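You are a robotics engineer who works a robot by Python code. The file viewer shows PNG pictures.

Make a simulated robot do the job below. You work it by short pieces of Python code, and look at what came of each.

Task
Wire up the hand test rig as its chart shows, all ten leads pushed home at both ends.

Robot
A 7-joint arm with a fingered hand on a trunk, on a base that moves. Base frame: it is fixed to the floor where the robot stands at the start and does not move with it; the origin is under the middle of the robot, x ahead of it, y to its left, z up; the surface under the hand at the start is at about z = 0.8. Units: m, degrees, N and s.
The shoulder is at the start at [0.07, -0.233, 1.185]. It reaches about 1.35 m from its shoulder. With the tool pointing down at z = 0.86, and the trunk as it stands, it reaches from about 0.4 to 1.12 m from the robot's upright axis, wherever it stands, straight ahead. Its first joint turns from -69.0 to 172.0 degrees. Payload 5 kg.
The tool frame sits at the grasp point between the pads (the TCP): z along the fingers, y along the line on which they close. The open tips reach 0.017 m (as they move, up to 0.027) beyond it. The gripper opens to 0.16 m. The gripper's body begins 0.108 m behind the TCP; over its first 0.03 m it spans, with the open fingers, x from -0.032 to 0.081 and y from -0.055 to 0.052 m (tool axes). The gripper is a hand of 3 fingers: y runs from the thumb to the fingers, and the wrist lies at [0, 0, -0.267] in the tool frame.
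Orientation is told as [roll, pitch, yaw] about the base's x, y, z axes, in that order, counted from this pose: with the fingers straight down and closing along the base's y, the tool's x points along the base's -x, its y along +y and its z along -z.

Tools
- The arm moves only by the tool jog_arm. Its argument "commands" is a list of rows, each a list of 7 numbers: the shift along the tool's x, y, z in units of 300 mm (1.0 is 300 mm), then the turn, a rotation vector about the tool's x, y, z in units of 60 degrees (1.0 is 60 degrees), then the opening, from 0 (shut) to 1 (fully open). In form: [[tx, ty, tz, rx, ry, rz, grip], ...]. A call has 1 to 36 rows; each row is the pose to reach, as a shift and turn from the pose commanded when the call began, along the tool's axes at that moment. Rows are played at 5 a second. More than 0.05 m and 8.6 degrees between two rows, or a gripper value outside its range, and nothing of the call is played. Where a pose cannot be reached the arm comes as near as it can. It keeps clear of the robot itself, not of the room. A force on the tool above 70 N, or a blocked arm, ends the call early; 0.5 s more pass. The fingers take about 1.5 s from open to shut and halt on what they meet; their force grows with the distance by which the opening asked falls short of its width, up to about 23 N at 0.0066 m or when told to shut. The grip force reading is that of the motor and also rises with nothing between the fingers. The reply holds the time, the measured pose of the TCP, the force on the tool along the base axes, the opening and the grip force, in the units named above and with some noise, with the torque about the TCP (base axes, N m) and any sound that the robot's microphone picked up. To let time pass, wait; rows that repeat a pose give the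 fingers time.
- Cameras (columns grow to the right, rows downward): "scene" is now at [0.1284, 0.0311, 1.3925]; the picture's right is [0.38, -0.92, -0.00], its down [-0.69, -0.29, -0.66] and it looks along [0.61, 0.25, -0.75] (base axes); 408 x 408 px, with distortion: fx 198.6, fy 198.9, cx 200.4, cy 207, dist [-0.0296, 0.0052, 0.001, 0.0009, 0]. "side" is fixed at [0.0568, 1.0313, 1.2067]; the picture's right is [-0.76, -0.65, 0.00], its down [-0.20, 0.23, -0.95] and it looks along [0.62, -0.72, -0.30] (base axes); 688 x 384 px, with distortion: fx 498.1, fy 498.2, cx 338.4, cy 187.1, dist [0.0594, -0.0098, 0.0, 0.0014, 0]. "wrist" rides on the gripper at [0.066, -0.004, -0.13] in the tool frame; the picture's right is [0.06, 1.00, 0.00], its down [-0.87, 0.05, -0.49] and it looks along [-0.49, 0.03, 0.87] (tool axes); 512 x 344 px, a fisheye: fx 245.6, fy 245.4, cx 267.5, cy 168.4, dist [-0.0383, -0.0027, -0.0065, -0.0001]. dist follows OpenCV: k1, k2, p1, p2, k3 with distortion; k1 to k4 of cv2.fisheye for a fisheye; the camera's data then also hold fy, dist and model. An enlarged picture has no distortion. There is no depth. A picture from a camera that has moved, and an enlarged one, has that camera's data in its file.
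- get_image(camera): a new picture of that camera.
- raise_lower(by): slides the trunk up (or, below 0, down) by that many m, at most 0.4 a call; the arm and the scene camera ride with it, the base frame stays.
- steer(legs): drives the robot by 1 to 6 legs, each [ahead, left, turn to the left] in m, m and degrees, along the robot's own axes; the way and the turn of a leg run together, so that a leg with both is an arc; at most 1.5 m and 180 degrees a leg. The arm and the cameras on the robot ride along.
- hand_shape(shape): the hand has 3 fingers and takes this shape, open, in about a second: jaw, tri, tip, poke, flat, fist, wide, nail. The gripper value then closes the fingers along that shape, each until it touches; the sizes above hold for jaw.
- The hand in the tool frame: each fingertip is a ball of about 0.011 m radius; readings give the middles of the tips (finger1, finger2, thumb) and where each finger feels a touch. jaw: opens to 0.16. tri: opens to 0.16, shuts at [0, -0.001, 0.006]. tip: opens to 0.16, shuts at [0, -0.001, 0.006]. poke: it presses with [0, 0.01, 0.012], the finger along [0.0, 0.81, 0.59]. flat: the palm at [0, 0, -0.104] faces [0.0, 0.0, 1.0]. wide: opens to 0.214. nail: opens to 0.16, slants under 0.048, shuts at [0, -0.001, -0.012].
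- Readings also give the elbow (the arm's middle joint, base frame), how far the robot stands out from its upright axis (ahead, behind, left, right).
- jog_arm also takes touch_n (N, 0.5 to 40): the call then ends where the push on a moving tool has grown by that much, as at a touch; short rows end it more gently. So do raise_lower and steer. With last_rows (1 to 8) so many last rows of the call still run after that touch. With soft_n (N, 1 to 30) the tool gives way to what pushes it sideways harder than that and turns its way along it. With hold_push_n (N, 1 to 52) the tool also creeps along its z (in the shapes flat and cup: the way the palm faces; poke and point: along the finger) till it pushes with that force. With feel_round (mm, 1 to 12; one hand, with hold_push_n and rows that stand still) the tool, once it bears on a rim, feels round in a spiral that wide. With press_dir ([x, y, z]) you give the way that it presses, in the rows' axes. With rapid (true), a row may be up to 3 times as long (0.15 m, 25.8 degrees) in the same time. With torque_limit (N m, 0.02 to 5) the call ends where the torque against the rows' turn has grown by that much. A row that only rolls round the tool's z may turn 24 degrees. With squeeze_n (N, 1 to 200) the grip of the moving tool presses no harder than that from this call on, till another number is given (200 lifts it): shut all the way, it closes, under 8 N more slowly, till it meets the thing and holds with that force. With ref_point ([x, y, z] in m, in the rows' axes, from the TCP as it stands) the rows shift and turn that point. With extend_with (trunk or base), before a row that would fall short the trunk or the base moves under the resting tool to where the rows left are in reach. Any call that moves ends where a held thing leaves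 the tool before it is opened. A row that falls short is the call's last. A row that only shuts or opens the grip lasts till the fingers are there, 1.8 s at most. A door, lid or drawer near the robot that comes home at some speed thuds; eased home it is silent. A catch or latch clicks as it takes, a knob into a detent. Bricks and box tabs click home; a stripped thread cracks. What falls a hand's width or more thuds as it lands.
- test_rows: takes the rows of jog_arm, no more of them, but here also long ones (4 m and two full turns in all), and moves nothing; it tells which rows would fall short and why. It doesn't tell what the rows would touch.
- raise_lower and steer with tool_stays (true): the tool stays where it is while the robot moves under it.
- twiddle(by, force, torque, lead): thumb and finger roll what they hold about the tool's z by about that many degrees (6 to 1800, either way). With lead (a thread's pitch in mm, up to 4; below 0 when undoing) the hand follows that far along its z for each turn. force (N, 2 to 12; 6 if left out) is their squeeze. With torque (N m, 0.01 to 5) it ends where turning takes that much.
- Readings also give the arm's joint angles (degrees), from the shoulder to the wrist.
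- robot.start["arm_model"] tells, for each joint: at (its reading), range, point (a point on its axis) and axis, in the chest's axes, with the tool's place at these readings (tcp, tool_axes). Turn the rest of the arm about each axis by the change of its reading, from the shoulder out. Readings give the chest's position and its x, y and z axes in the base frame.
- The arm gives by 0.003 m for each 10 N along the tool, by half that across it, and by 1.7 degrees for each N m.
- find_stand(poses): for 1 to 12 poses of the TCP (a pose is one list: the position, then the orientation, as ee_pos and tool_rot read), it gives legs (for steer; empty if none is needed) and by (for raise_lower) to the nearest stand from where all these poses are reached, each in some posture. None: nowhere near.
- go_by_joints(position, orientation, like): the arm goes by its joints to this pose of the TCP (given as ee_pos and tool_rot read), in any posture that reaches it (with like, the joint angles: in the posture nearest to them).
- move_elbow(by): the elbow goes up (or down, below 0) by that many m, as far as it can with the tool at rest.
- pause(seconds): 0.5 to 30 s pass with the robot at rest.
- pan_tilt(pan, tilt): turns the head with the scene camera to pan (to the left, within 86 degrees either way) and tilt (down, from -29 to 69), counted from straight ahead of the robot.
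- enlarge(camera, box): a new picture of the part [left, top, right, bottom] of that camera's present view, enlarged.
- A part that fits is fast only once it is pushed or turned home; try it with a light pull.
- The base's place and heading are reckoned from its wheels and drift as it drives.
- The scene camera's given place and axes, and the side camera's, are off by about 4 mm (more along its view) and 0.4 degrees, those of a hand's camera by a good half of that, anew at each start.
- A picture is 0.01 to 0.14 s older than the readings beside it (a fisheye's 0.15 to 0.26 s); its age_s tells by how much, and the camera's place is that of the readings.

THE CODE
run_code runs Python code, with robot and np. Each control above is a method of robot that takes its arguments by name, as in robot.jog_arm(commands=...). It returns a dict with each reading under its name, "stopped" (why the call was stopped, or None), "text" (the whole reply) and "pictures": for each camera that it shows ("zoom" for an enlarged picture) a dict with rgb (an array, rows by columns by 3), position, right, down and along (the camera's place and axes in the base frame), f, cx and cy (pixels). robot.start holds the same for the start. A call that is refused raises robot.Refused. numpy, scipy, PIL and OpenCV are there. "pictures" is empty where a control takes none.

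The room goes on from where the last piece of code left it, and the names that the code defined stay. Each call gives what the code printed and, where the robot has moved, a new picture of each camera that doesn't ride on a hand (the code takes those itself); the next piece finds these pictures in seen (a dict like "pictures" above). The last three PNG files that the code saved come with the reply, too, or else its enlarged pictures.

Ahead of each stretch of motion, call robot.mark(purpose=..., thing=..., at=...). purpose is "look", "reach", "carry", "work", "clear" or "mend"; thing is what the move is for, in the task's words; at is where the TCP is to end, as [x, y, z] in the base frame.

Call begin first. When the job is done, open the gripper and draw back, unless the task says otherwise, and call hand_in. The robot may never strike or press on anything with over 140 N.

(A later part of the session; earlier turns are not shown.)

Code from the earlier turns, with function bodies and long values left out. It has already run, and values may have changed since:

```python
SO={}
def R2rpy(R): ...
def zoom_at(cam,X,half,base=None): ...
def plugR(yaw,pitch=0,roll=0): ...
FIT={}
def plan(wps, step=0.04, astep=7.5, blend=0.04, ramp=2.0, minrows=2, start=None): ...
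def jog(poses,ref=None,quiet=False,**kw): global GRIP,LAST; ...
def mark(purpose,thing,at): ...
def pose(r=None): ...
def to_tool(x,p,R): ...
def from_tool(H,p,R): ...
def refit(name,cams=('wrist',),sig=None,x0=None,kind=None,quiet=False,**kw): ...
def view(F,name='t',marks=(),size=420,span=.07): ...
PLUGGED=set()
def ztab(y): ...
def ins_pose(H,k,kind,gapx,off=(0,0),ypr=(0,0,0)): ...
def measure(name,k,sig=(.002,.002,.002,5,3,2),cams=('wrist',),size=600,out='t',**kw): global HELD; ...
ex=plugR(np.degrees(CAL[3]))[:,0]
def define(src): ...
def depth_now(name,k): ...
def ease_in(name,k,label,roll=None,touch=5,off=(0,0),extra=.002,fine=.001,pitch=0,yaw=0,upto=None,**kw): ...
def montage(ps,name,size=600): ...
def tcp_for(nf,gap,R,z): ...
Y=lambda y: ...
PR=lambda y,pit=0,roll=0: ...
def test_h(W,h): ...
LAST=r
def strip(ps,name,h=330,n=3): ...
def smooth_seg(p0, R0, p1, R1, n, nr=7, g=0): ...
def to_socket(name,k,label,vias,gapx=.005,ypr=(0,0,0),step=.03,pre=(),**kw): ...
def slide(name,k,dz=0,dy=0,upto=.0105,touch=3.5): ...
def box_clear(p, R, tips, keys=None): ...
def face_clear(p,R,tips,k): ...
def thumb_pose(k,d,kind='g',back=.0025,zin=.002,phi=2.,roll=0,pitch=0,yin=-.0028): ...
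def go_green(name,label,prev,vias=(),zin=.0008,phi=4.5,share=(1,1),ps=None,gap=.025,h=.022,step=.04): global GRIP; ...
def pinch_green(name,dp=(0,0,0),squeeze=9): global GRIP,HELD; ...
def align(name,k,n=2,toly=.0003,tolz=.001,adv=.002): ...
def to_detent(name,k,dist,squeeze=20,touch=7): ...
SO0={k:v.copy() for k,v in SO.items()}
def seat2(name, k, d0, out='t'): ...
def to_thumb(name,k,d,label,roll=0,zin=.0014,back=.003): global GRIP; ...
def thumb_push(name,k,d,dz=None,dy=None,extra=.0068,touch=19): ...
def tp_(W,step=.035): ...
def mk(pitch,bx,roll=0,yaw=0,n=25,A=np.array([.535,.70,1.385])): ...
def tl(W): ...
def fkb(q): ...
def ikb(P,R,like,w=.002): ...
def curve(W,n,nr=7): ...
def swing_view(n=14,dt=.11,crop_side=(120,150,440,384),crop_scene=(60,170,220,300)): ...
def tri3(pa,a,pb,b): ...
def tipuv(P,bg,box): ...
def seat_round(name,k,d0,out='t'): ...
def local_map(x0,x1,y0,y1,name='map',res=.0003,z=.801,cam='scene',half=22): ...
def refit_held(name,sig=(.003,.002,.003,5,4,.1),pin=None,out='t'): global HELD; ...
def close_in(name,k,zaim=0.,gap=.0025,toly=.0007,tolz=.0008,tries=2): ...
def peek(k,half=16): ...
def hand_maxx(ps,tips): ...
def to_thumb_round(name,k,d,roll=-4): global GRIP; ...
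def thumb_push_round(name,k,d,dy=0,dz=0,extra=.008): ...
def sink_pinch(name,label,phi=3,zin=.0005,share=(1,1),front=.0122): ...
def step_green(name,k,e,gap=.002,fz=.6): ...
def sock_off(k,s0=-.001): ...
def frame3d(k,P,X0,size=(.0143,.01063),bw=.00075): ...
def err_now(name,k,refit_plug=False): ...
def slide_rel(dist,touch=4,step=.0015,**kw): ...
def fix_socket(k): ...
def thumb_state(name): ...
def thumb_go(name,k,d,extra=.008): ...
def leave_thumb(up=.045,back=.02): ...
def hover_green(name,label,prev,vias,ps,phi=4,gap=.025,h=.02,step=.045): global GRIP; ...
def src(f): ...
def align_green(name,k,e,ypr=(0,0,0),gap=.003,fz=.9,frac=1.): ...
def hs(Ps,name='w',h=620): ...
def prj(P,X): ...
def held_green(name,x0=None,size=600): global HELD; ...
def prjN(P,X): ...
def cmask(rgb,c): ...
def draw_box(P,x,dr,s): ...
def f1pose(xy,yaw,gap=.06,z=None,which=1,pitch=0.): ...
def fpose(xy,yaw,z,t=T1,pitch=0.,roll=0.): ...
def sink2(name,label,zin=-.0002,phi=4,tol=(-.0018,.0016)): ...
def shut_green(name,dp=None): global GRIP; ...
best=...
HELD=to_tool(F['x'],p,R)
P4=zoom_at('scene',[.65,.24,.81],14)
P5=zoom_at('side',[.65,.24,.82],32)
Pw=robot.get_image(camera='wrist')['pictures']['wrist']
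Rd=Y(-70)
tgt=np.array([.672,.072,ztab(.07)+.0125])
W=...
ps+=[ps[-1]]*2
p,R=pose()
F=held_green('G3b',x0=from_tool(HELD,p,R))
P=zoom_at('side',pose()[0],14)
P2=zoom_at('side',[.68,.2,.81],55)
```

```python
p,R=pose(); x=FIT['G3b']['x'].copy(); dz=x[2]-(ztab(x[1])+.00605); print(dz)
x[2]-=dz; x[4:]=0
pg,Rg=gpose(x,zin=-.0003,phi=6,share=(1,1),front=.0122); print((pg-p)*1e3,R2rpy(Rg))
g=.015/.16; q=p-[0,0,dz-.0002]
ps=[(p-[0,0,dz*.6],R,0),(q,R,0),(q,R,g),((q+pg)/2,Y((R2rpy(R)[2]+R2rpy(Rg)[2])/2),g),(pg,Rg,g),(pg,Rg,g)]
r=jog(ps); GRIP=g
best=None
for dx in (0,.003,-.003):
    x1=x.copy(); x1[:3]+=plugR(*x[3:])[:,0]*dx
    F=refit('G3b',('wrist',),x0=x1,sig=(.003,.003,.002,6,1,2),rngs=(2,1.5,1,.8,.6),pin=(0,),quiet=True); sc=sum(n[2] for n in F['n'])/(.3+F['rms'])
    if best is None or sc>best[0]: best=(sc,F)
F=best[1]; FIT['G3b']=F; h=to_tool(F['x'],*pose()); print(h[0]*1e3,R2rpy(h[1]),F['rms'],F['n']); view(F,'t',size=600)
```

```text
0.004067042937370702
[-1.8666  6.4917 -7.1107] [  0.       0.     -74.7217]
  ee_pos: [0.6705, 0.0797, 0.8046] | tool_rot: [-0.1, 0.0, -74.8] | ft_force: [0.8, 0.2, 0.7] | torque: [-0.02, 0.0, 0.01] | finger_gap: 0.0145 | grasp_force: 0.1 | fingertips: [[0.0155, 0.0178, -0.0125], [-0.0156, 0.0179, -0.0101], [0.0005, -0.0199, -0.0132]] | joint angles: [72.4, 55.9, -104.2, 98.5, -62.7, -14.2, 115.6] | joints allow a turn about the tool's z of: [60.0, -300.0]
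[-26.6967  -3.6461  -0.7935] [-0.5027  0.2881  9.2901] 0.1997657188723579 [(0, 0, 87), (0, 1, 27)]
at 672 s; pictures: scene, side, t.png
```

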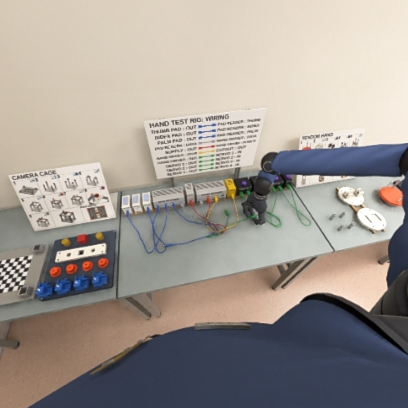

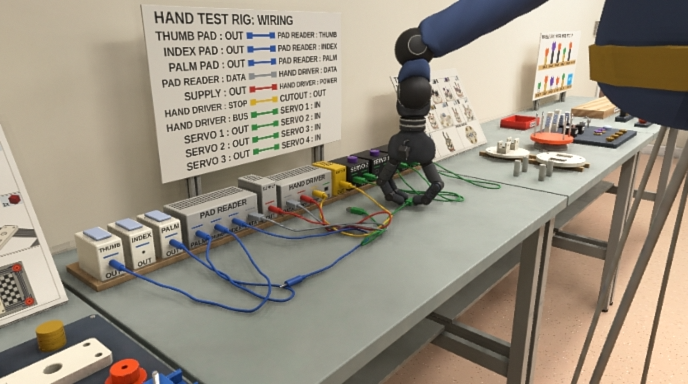

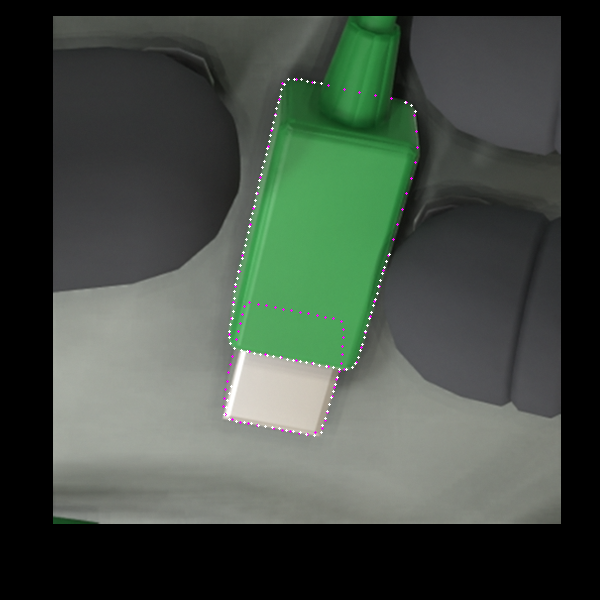

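```python
mark('reach','green lead 4, first plug',pose()[0]); F=shut_green('G3b')
tips=np.array(LAST['fingertips'])
for roll in (0,-2):
  for gx in (.005,0,-.004,-.007):
    H=(HELD[0]*[1,1,0]+[0,0,.0008],HELD[1]); pi,Ri=ins_pose(H,'S1I','g',gx,(0,0),(0,0,roll)); print(roll,gx,box_clear(pi,Ri,tips),face_clear(pi,Ri,tips,'S1I'))
```

```text
ee_pos: [0.6705, 0.08, 0.8049] | tool_rot: [-0.1, 0.1, -74.8] | ft_force: [0.5, -0.1, 1.3] | mean force: [0.2, 0.19, 0.75] | torque: [0.03, 0.01, 0.0] | finger_gap: 0.0055 | grasp_force: 9.1 | fingertips: [[0.0145, 0.0114, -0.0121], [-0.0153, 0.0138, -0.0107], [-0.0001, -0.017, -0.0124]] | touch: [[0.0094, 0.0054, -0.0021], [-0.0115, 0.0065, -0.0039], [-0.0054, -0.008, -0.0036]] | joint angles: [72.4, 55.9, -104.2, 98.5, -62.7, -14.1, 115.5] | joints allow a turn about the tool's z of: [60.0, -300.0]
in tool [-26.7065  -6.082   -1.394 ] [-3.0725  0.7182  8.6259] rms 0.16603093608836733 [(0, 0, 31), (0, 1, 25)]
0 0.005 {'S2O': 1.3, 'S1O': 3.4} 20.9
0 0 {'S2O': 0.3, 'S1O': 1.5} 15.9
0 -0.004 {'S2O': 0.3, 'S1O': 1.1} 11.9
0 -0.007 {'S2O': 0.3, 'S1O': 1.1} 8.9
-2 0.005 {'S2O': -0.2, 'S1O': 4.6} 20.9
-2 0 {'S2O': -1.3, 'S1O': 2.8} 15.9
-2 -0.004 {'S2O': -1.3, 'S1O': 2.4} 11.9
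-2 -0.007 {'S2O': -1.3, 'S1O': 2.4} 8.9
at 673 s; pictures: scene, side, t.png
```

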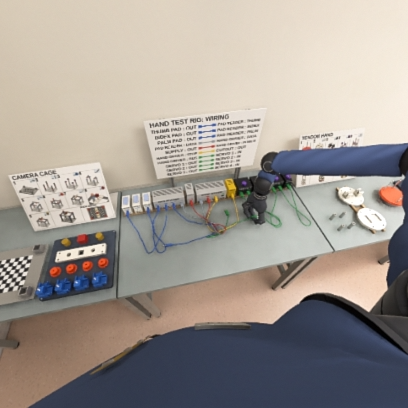

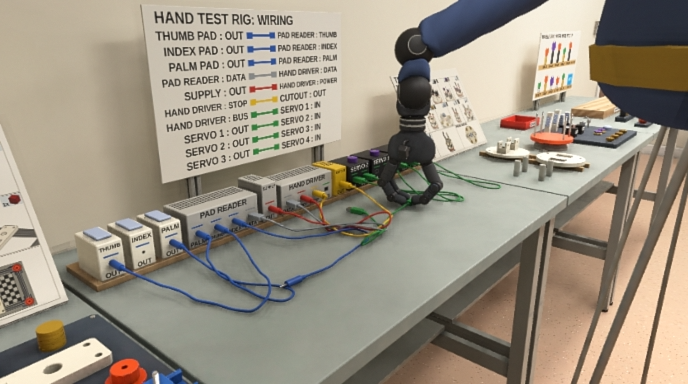

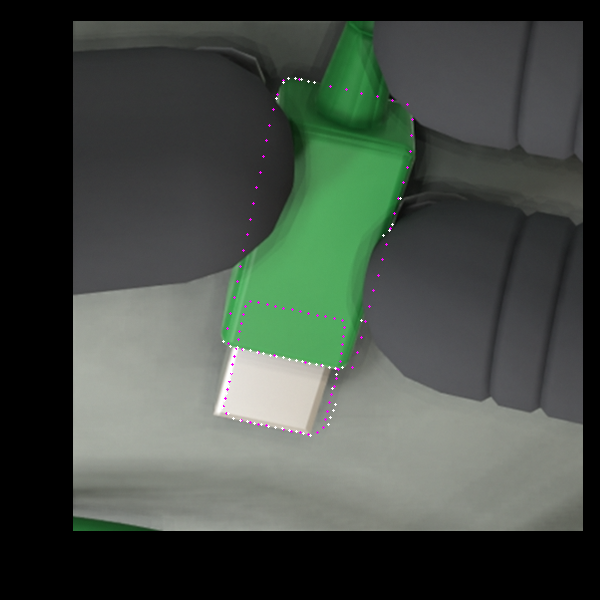

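```python
p,R=pose(); x=from_tool((np.array([-.0267,-.007,-.001]),HELD[1]),p,R); x[3]=R2rpy(R)[2]-11; x[4:]=0
F=refit('G3b',('wrist',),x0=x,sig=(.003,.003,.002,6,1.5,2),rngs=(2,1.5,1,.8,.6),pin=(0,),quiet=True); FIT['G3b']=F; HELD=to_tool(F['x'],p,R); print(HELD[0]*1e3,R2rpy(HELD[1]),F['rms'],F['n'])
HELD=(np.r_[HELD[0][:2],.0008],HELD[1])
pi,Ri=ins_pose(HELD,'S1I','g',.007,(0,0),(0,0,0)); mark('carry','green lead 4, first plug',pi)
W=[(p+[0,-.002,.014],R,0),(np.array([.680,.03,.85]),Y(-68),0),(np.array([.695,-.045,.868]),Y(-40),0),(np.array([.725,-.03,.872]),Y(-8),0),(pi+[-.03,-.002,.016],Ri,0),(pi+[-.012,0,.003],Ri,0),(pi+[0,0,.001],Ri,0)]
ps=plan(W,step=.016,blend=.015); ps+=[ps[-1]]*2; print(len(ps))
r=jog(ps,squeeze_n=10)
measure('G3b','S1I'); e=err_now('G3b','S1I'); print(R2rpy(HELD[1]))
local_map(.50,.85,-.1,.46,'m',.0006,half=22)
```

```text
[-27.0932  -6.8664  -0.6576] [-1.3412  0.311  10.4747] 0.2971198156331665 [(0, 0, 46), (0, 1, 31)]
23
  ee_pos: [0.7784, -0.0008, 0.84] | tool_rot: [-1.5, -0.1, 10.2] | ft_force: [0.6, 0.4, -1.5] | mean force: [0.0, 0.47, 0.14] | torque: [0.0, -0.02, -0.04] | finger_gap: 0.0036 | grasp_force: 9.7 | fingertips: [[0.0155, 0.0089, -0.0141], [-0.0147, 0.0141, -0.0102], [-0.0001, -0.0159, -0.0129]] | touch: [-, [-0.0104, 0.0066, -0.0025], [-0.007, -0.0079, -0.0021]] | joint angles: [82.1, 52.0, -112.8, 83.4, -61.1, -3.4, 22.1] | joints allow a turn about the tool's z of: [160.0, -200.0]
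loc ['S1I'] [-1.3  0.8 -0.9] [0.03 0.08 0.03] res 0.03
G3b x [ 0.8062 -0.0021  0.839 ] ypr [-2.5  4.3 -4.3] sd [0.24 0.05 0.31 0.17 0.51 0.67] n [(0, 0, 43), (0, 1, 33)] rms 0.29 dims [29.4 14.8 12.1] pl 12.5
tip-S1I [-8.    0.2   1.54] mm, ypr [-2.8  4.3 -4.3] in tool [-27.4434  -6.1541   0.7905]
loc ['S1I'] [-1.3  0.8 -0.9] [0.03 0.08 0.03] res 0.03
frame n 48 scale 0.0063 flat off [-0.    0.02  0.02]
frame3d Counter({(0, 1): 14, (0, -1): 14, (-1, 0): 14, (1, 0): 14}) rms px 0.39
 tip [-6.73  0.3   0.07]
[ 2.9575 -4.081  12.8647]
at 678 s; pictures: scene, side, t.png, w.png, m.png
```

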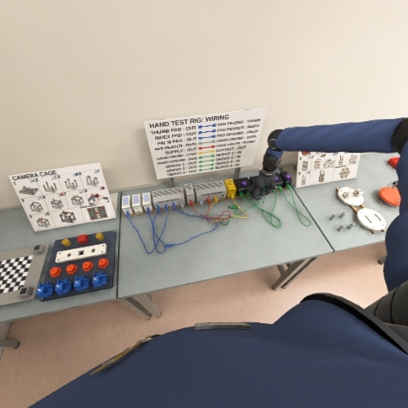

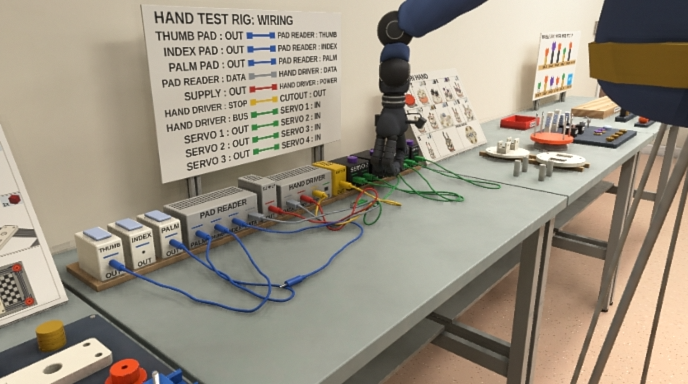

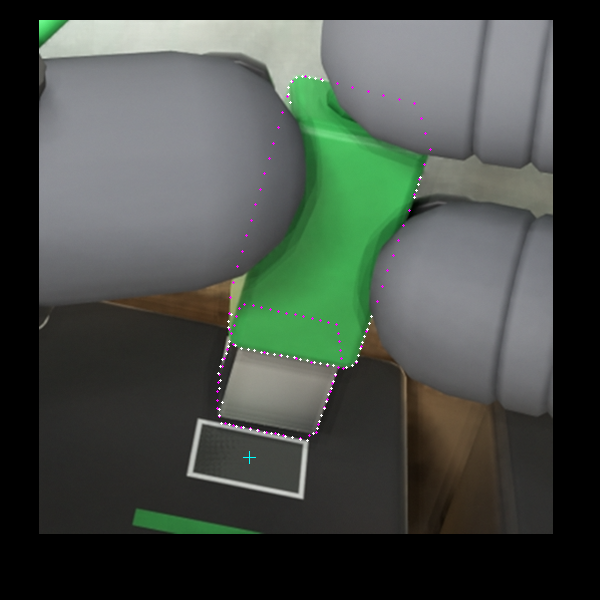

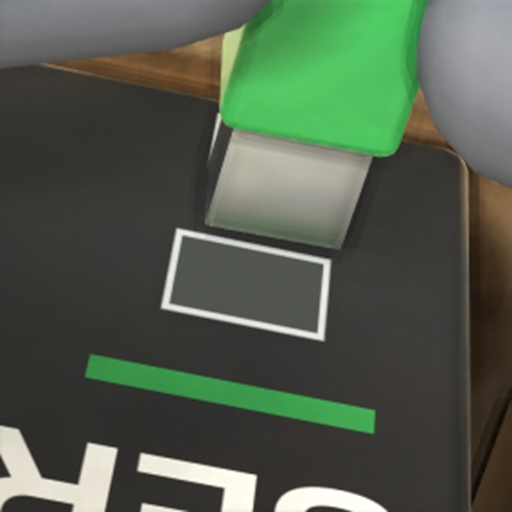

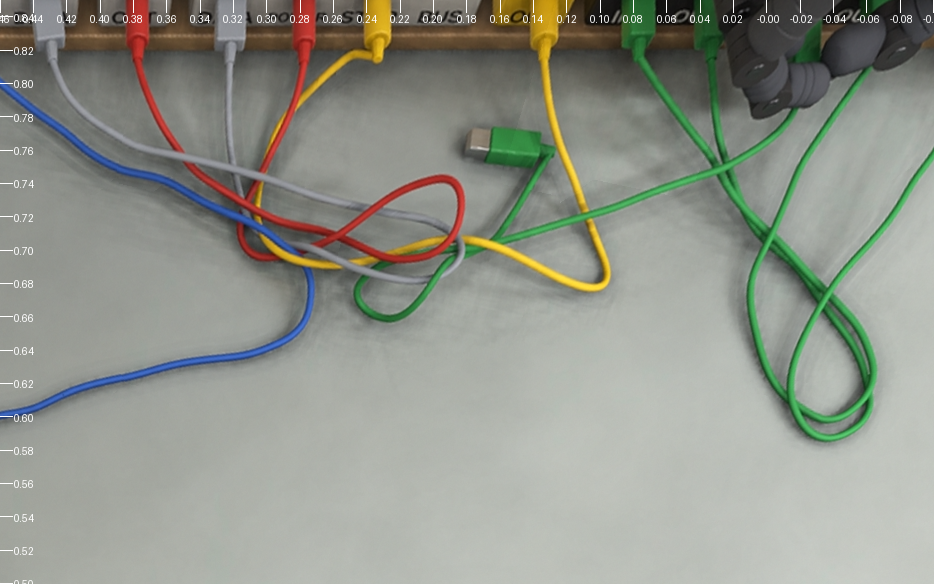

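```python
tips=np.array(LAST['fingertips'])
for ypr in ((0,0,0),(-.7,.7,-1.5),(-1,1,-3)):
    print(ypr,[box_clear(*ins_pose(HELD,'S1I','g',gx,(0,0),ypr),tips) for gx in (.003,0,-.004,-.007)],face_clear(*ins_pose(HELD,'S1I','g',-.007,(0,0),ypr),tips,'S1I'))
e2=e.copy(); e2[1]*=.5
align_green('G3b','S1I',e2,ypr=(-.5,.7,-1.5),gap=.0038)
measure('G3b','S1I'); e=err_now('G3b','S1I')
```

```text
(0, 0, 0) [{'S2O': 7.6, 'S1O': -0.7}, {'S2O': 6.9, 'S1O': -1.0}, {'S2O': 6.7, 'S1O': -1.0}, {'S2O': 6.7, 'S1O': -1.0}] 3.2
(-0.7, 0.7, -1.5) [{'S2O': 5.9, 'S1O': 0.2}, {'S2O': 5.2, 'S1O': -0.3}, {'S2O': 5.0, 'S1O': -0.3}, {'S2O': 5.0, 'S1O': -0.3}] 5.1
(-1, 1, -3) [{'S2O': 4.5, 'S1O': 1.1}, {'S2O': 3.8, 'S1O': 0.6}, {'S2O': 3.6, 'S1O': 0.6}, {'S2O': 3.6, 'S1O': 0.6}] 6.3
move [ 2.9544 -1.8903  2.5042] [ 2.1761  2.9698 12.7546]
  ee_pos: [0.782, -0.0041, 0.8418] | tool_rot: [2.0, 2.9, 12.6] | ft_force: [1.2, -0.3, -1.0] | mean force: [0.26, 0.13, 0.06] | torque: [-0.02, -0.02, -0.02] | finger_gap: 0.0036 | grasp_force: 9.5 | fingertips: [[0.0155, 0.0089, -0.0141], [-0.0147, 0.0141, -0.0102], [-0.0001, -0.0159, -0.0129]] | touch: [-, [-0.0107, 0.0061, -0.0032], [-0.0066, -0.0077, -0.0018]] | joint angles: [82.3, 50.7, -112.8, 79.2, -63.0, 2.7, 17.1] | joints allow a turn about the tool's z of: [160.0, -200.0]
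no sockets seen
G3b x [ 0.809  -0.0039  0.8396] ypr [ 0.5 -3.1 -0.9] sd [0.23 0.07 0.34 0.18 0.48 0.65] n [(0, 0, 40), (0, 1, 29)] rms 0.27 dims [29.4 14.8 12.1] pl 12.5
tip-S1I [-5.17 -0.95  0.57] mm, ypr [ 0.2 -3.1 -0.9] in tool [-26.869   -6.0382   0.5177]
no sockets seen
frame n 34 scale 0.0102 flat off [ 0.   -0.47  0.04]
frame3d Counter({(0, 1): 14, (-1, 0): 14, (1, 0): 13, (0, -1): 1}) rms px 0.13
 tip [-4.12 -0.25 -0.85]
at 678 s; pictures: scene, side, t.png, w.png
```

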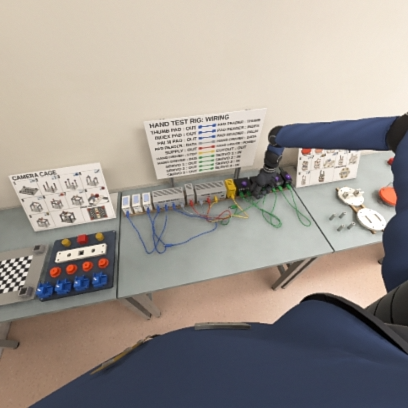

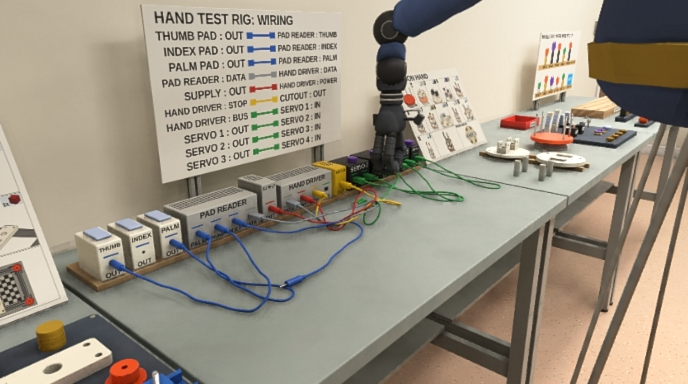

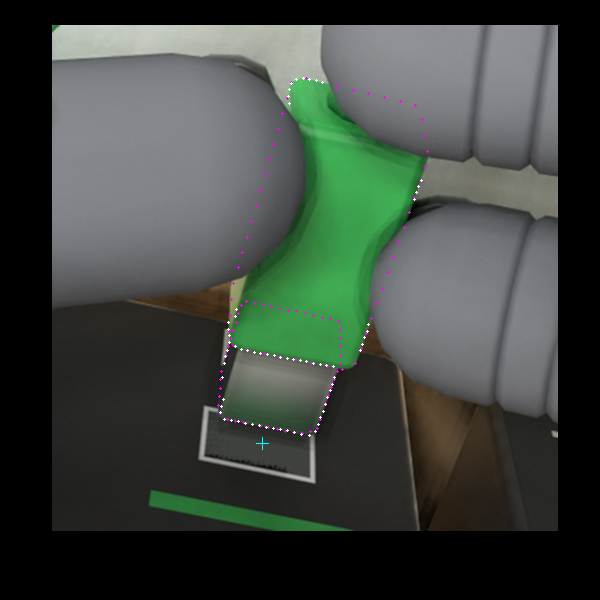

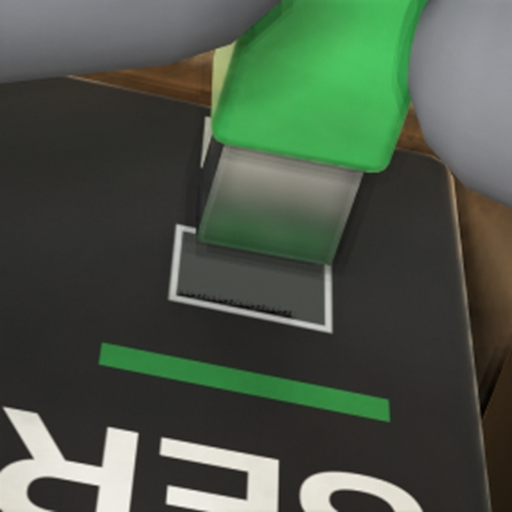

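```python
e2=e.copy(); e2[1]=-.0001; e2[2]=-.0003
align_green('G3b','S1I',e2,ypr=(0,-.4,-1.3),gap=.003)
measure('G3b','S1I'); e=err_now('G3b','S1I')
```

```text
move [ 1.0344  0.2573 -1.6379] [ 1.1156  0.3973 12.65  ]
  ee_pos: [0.7833, -0.0017, 0.8414] | tool_rot: [0.9, 0.0, 12.7] | ft_force: [-1.0, 0.6, 0.1] | mean force: [-0.38, 0.07, 0.16] | torque: [0.0, 0.0, -0.01] | finger_gap: 0.0031 | grasp_force: 10.4 | fingertips: [[0.0155, 0.0089, -0.0141], [-0.0147, 0.0141, -0.0102], [-0.0001, -0.0159, -0.0129]] | touch: [-, [-0.0099, 0.007, -0.0021], [-0.0065, -0.0082, -0.0019]] | joint angles: [82.0, 52.0, -112.4, 81.6, -60.6, -0.2, 17.8] | joints allow a turn about the tool's z of: [160.0, -200.0]
no sockets seen
G3b x [ 0.8109 -0.0028  0.8394] ypr [ 0.3 -0.3 -1.5] sd [0.25 0.07 0.34 0.18 0.48 0.67] n [(0, 0, 37), (0, 1, 28)] rms 0.28 dims [29.4 14.8 12.1] pl 12.5
tip-S1I [-3.2   0.11  0.96] mm, ypr [ 0.  -0.3 -1.5] in tool [-26.8489  -6.0747   0.5456]
no sockets seen
frame n 33 scale 0.0027 flat off [ 0.   -0.44  1.19]
frame3d Counter({(0, 1): 14, (-1, 0): 14, (1, 0): 10, (0, -1): 2}) rms px 0.31
 tip [-2.93  0.61 -0.55]
at 679 s; pictures: scene, side, t.png, w.png
```

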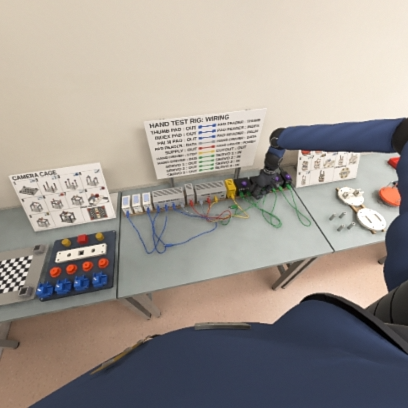

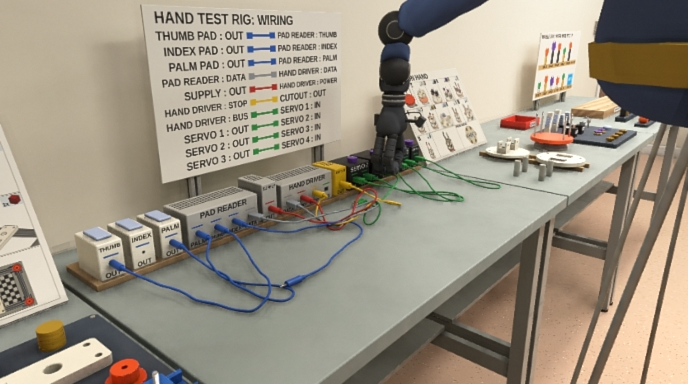

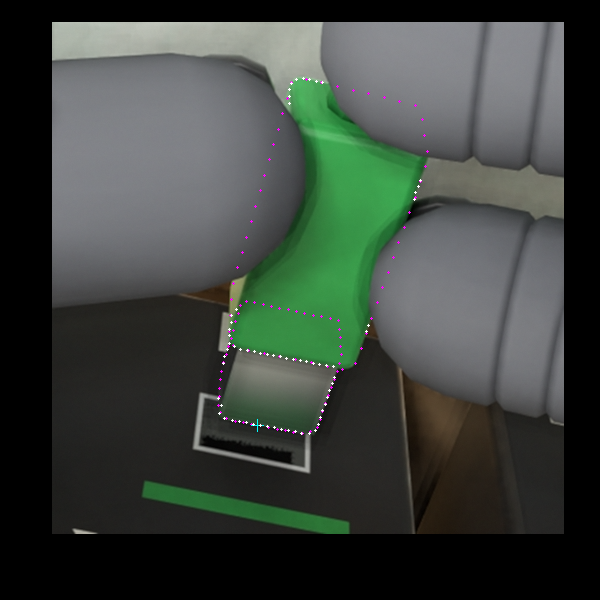

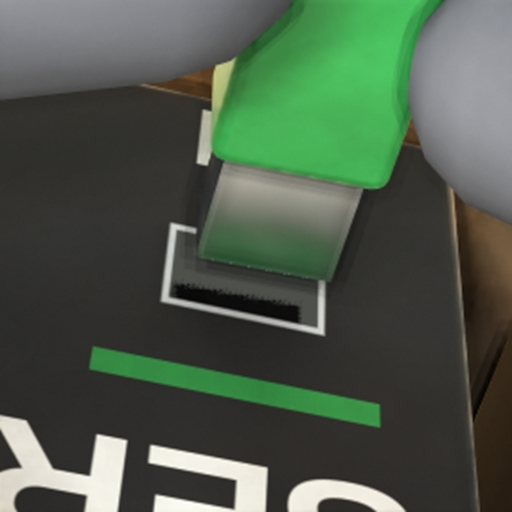

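```python
p,R=pose(); q=p+[.0007,-.0006,0]
jog([((p+q)/2,R,0),(q,R,0),(q,R,0)],quiet=True); measure('G3b','S1I'); e=err_now('G3b','S1I')
if abs(e[1])<.0004 and abs(e[2])<.0012:
    mark('work','green lead 4, first plug',SO['S1I']+[-.03,0,0])
    p,R=pose(); n=7
    r=jog([(p+ex*.0105*(i+1)/n+[0,-.0002,0],R,0) for i in range(n)],touch_n=4.5,squeeze_n=15)
    fix_socket('S1I')
    for d0 in (.003,.006): d=seat2('G3b','S1I',d0)
```

```text
no sockets seen
G3b x [ 0.8133 -0.0029  0.8399] ypr [ 0.3 -0.6  0.3] sd [0.26 0.07 0.35 0.18 0.49 0.67] n [(0, 0, 38), (0, 1, 29)] rms 0.29 dims [29.4 14.8 12.1] pl 12.5
tip-S1I [-0.85 -0.01  1.41] mm, ypr [ 0.  -0.6  0.3] in tool [-26.7546  -6.207    0.5075]
no sockets seen
frame n 30 scale -0.0122 flat off [ 0.   -0.46  3.14]
frame3d Counter({(0, 1): 14, (-1, 0): 14, (1, 0): 7, (0, -1): 1}) rms px 0.14
 tip [-2.1   0.21 -0.2 ]
  ee_pos: [0.7917, -0.003, 0.8417] | tool_rot: [1.0, 0.2, 12.7] | ft_force: [2.0, 1.1, -0.6] | torque: [0.04, 0.03, -0.01] | finger_gap: 0.0011 | grasp_force: 14.7 | fingertips: [[0.015, 0.0039, -0.0152], [-0.0157, 0.015, -0.0104], [-0.0009, -0.0143, -0.0129]] | touch: [-, [-0.0096, 0.0076, -0.002], [-0.0067, -0.0068, -0.0025]] | joint angles: [81.9, 51.4, -112.2, 80.2, -60.7, 0.3, 17.2] | joints allow a turn about the tool's z of: [160.0, -200.0] | stopped in row 7: the force on the tool changed by as much as was asked; the commanded pose now lies on the row's line, as far along as the tool got
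no sockets seen
frame n 29 scale 0.0103 flat off [-0.    0.34  0.07]
frame3d Counter({(0, 1): 14, (-1, 0): 14, (1, 0): 7}) rms px 0.17
off [-1.0927  0.1077  1.4968]
depth 3.0 in tool [-24.1049  -5.0465  -0.3599] ypr [0.2727 0.     0.    ] rms 9 []
depth 7.6 in tool [-28.5925  -6.1782  -0.4002] ypr [ 0.3446 -0.4814 -0.7088] rms 0.38 [(0, 0, 12)]
at 682 s; pictures: scene, side, w.png, t.png
```

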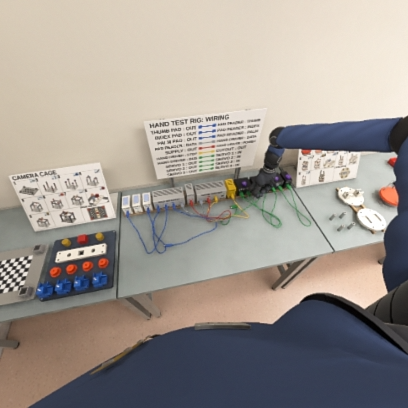

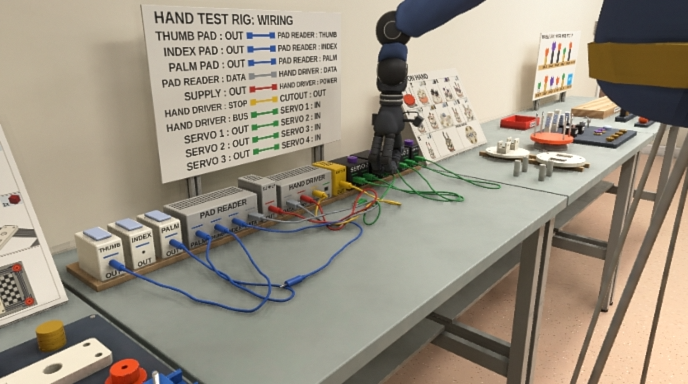

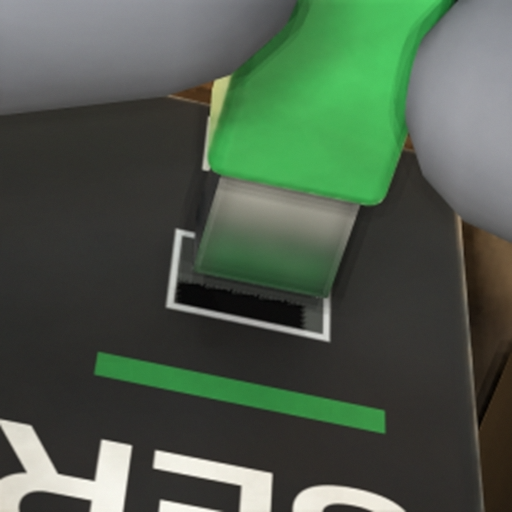

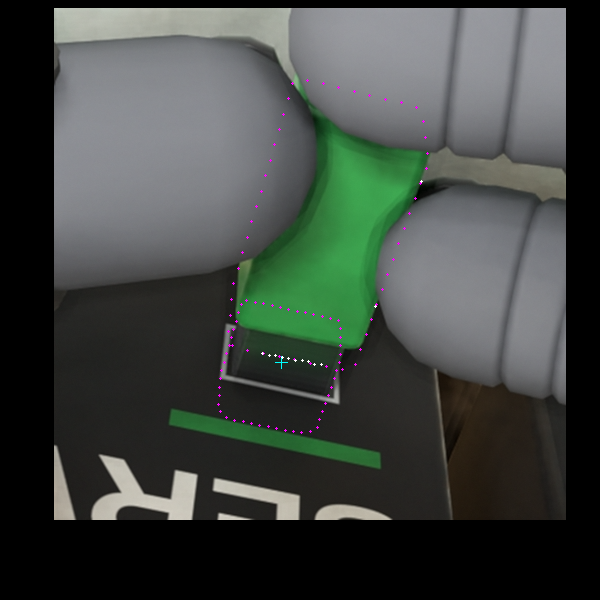

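```python
d=seat2('G3b','S1I',.0047)
r=to_detent('G3b','S1I',.0065,squeeze=20,touch=9)
fix_socket('S1I')
for d0 in (.0055,.0068): d=seat2('G3b','S1I',d0)
```

```text
depth 4.7 in tool [-25.71    -5.4765  -0.3675] ypr [ 0.8834 -0.1494 -0.1118] rms 0.5 [(0, 0, 4)]
  ee_pos: [0.7927, -0.0047, 0.8402] | tool_rot: [1.1, 0.3, 12.7] | ft_force: [-7.9, 0.4, 1.4] | torque: [0.01, 0.0, 0.05] | finger_gap: 0.0001 | grasp_force: 20.0 | fingertips: [[0.0157, 0.0025, -0.0156], [-0.015, 0.0148, -0.0092], [0.0005, -0.014, -0.012]] | touch: [-, [-0.0102, 0.0082, -0.0009], [-0.007, -0.0056, -0.0011]] | joint angles: [81.7, 51.0, -112.1, 79.4, -60.9, 0.7, 16.9] | joints allow a turn about the tool's z of: [160.0, -200.0]
loc ['D_BUS'] [-0.6  0.2 -0.1] [0.   0.03 0.05] res 0.02
frame n 29 scale 0.0084 flat off [ 0.   -0.07  0.55]
frame3d Counter({(0, 1): 14, (-1, 0): 14, (1, 0): 7}) rms px 0.16
off [-0.8524 -0.2747  1.6972]
depth 6.1 in tool [-25.4777  -4.5082  -0.4986] ypr [ 1.1909  0.0756 -0.564 ] rms 0.16 [(0, 0, 13)]
depth 6.2 in tool [-25.5254  -4.4989  -0.4833] ypr [ 1.247   0.1052 -0.587 ] rms 0.1 [(0, 0, 17)]
at 683 s; pictures: scene, side, t.png
```

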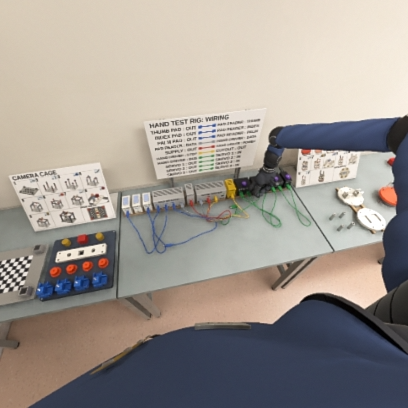

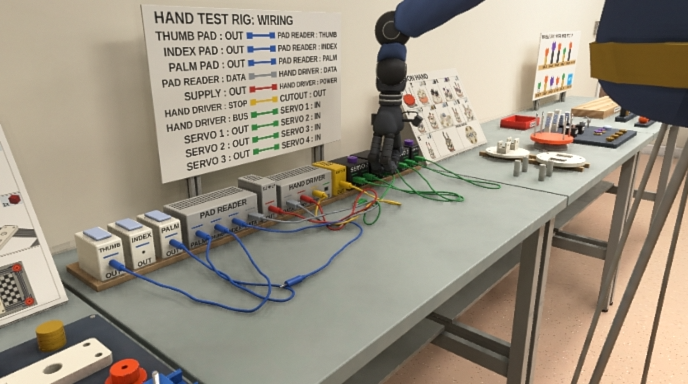

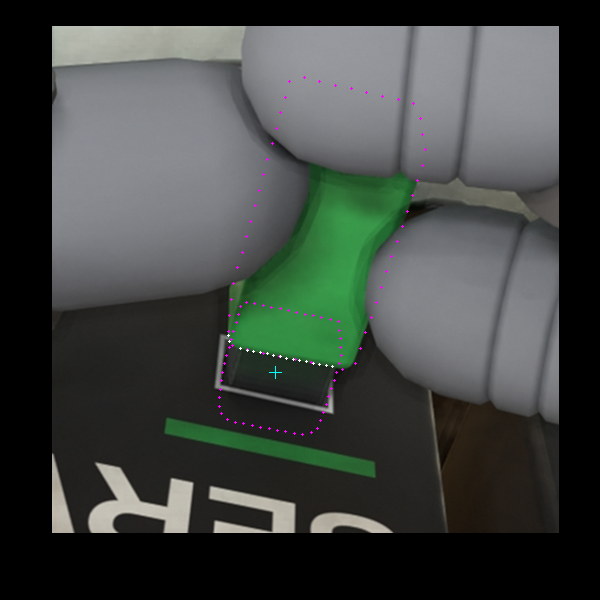

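```python
from scipy.spatial.transform import Rotation as Ro
def Rmix(R0,R1,t): return Ro.from_rotvec(Ro.from_matrix(R1@R0.T).as_rotvec()*t).as_matrix()@R0
def to_thumb2(name,k,d,label,roll=0,zin=.0006,back=.0035,yin=-.0072):
    global GRIP
    pg,Rg=thumb_pose(k,d,back=back,zin=zin,phi=0.,yin=yin,roll=roll); p,R=pose(); g=.012/.16
    print(box_clear(pg,Rg,nail_tips(.012)),box_clear(pg+ex*.007,Rg,nail_tips(.012)))
    mark('work',label,pg+ex*.01)
    m=np.r_[pg[0],p[1]+.001,max(p[2],pg[2])]
    ps=[(p-ex*.001,R,g*.6),(p-ex*.002,R,g),((p+m)/2,Rmix(R,Rg,.4),g),(m,Rmix(R,Rg,.8),g),(pg,Rg,g),(pg,Rg,g)]
    r=jog(ps); GRIP=g; return r
to_thumb2('G3b','S1I',d,'green lead 4, first plug')
fix_socket('S1I'); d=seat2('G3b','S1I',d); print(np.array(thumb_state('G3b'))*1e3)
```

```text
{'S2O': 4.4, 'S1O': 5.6} {'S2O': 4.3, 'S1O': 5.0}
  ee_pos: [0.7806, 0.004, 0.8423] | tool_rot: [0.1, 0.0, 0.1] | ft_force: [0.8, 0.9, 0.6] | torque: [-0.03, 0.0, -0.03] | finger_gap: 0.0121 | grasp_force: 0.0 | fingertips: [[0.0147, 0.0159, -0.0119], [-0.0154, 0.0168, -0.0109], [-0.0004, -0.0197, -0.013]] | joint angles: [80.4, 52.3, -109.5, 82.8, -62.3, -2.9, 31.0] | joints allow a turn about the tool's z of: [150.0, -210.0]
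loc ['D_BUS'] [-2.   0.6 -0.2] [0.01 0.07 0.13] res 0.04
frame n 25 scale 0.0070 flat off [-0.    0.24 -0.69]
frame3d Counter({(0, 1): 14, (-1, 0): 14, (1, 0): 2}) rms px 0.14
off [-1.5233  0.2119  1.0561]
depth 6.5 in tool [-38.9798  -6.2459   1.8338] ypr [-5.5835 -2.2519  0.4711] rms 0.25 [(0, 0, 80)]
[3.256  3.62   8.4731]
at 685 s; pictures: scene, side, t.png
```

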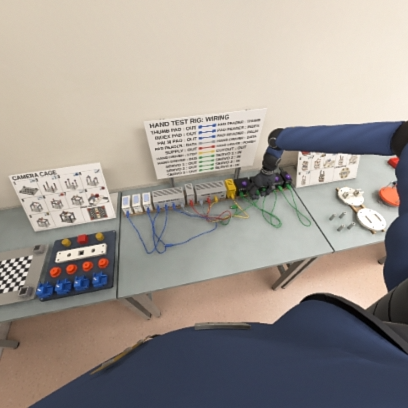

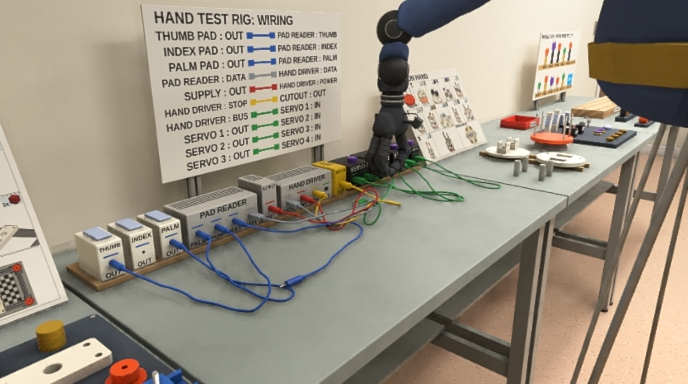

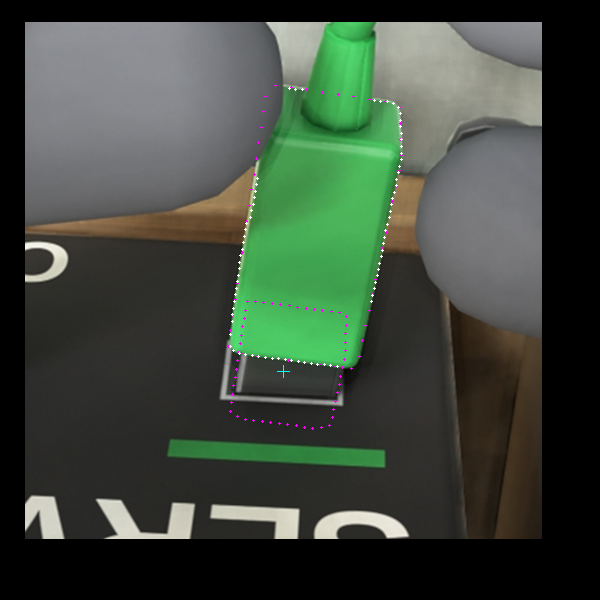

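```python
p,R=pose(); q=p+[.0005,.0038,0]; print(box_clear(q,R,np.array(LAST['fingertips'])),box_clear(q+ex*.009,R,np.array(LAST['fingertips'])))
jog([(q,R,GRIP)]*3,quiet=True); fix_socket('S1I')
x0=FIT['G3b']['x'].copy()
F=refit('G3b',('wrist',),x0=x0,sig=(.002,.002,.001,3,2,1.5),rngs=(2,1.5,1,.8,.6),quiet=True); d=(F['x'][:3]-SO['S1I'])@ex+.0125
print(d*1e3,F['x'][3:],F['n'],np.array(thumb_state('G3b'))*1e3); view(F,'t',size=600)
```

```text
{'S2O': 2.8, 'S1O': 5.9} {'S2O': 2.8, 'S1O': 2.8}
loc ['D_BUS'] [-0.2 -0.2 -0.5] [-0.04  0.03  0.01] res 0.02
frame n 24 scale -0.0092 flat off [-0.    0.64  0.26]
frame3d Counter({(0, 1): 14, (-1, 0): 14, (1, 0): 2}) rms px 0.28
off [-1.0787  0.5587  1.4197]
7.1068629956720075 [-5.544  -1.3181  0.366 ] [(0, 0, 73)] [2.6694 3.2182 3.7354]
at 685 s; pictures: scene, side, t.png
```

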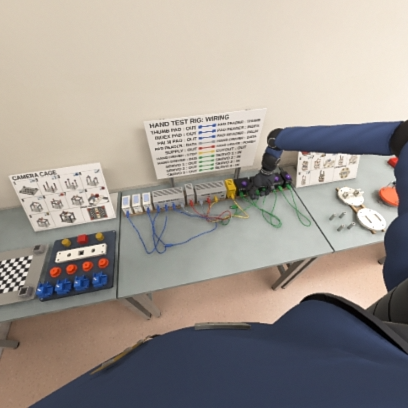

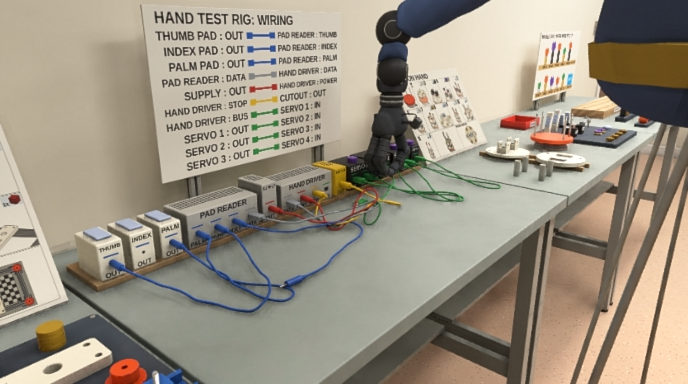

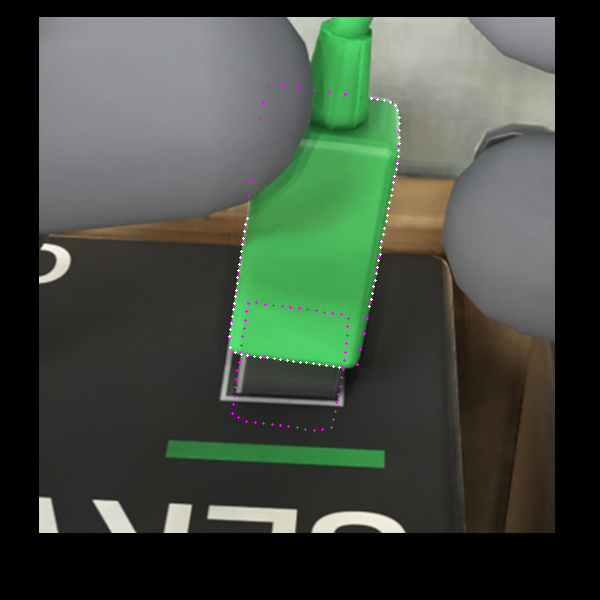

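```python
p,R=pose(); tot=.0177; n=9
ps=[(p+ex*tot*(i+1)/n+[0,-.0024*np.clip((tot*(i+1)/n-.004)/.008,0,1),0],R,GRIP) for i in range(n)]; ps.append(ps[-1])
r=jog(ps,touch_n=20); 
if 'snap' in r['text']: PLUGGED.add('S1I')
P=zoom_at('wrist',SO['S1I']-ex*.012,36); hs([P],'w',600)
```

```text
ee_pos: [0.7898, 0.0057, 0.8396] | tool_rot: [-0.2, 0.4, -0.2] | ft_force: [-3.8, -1.5, 0.6] | torque: [0.02, -0.03, -0.02] | finger_gap: 0.0115 | grasp_force: 0.0 | fingertips: [[0.0147, 0.0159, -0.0119], [-0.0154, 0.0168, -0.0109], [0.0001, -0.0183, -0.0129]] | touch: [-, -, [-0.0066, -0.012, -0.0033]] | joint angles: [80.1, 51.1, -109.1, 80.5, -62.9, -2.2, 30.5] | joints allow a turn about the tool's z of: [150.0, -210.0] | heard: snap | stopped in row 10: the force on the tool changed by as much as was asked; the commanded pose now lies on the row's line, as far along as the tool got
at 688 s; pictures: scene, side, w.png
```

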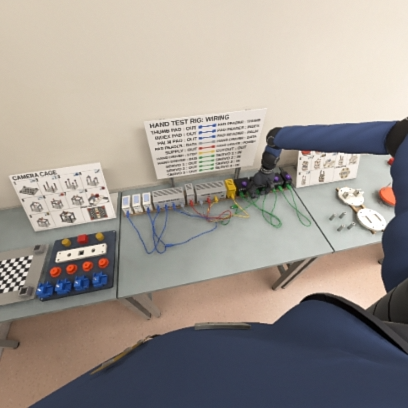

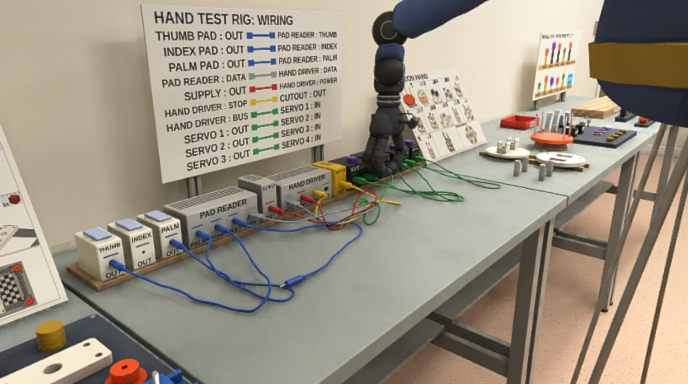

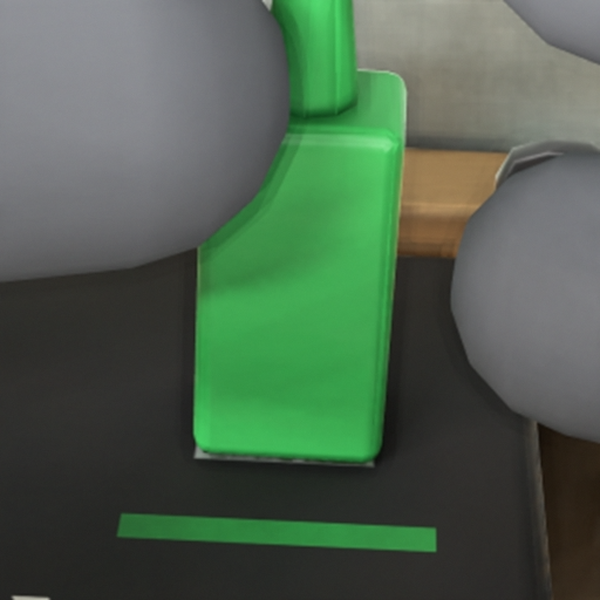

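```python
SO['S1I']=SO0['S1I'].copy()
local_map(.58,.85,.0,.40,'m',.0003,half=16)
P=zoom_at('side',[.73,.17,.81],36); hs([P],'w',700)
P2=zoom_at('wrist',[.76,.155,.805],40); P3=zoom_at('scene',[.76,.155,.805],9); hs([P2,P3],'t',600)
```

```text
at 688 s; pictures: m.png, w.png, t.png
```

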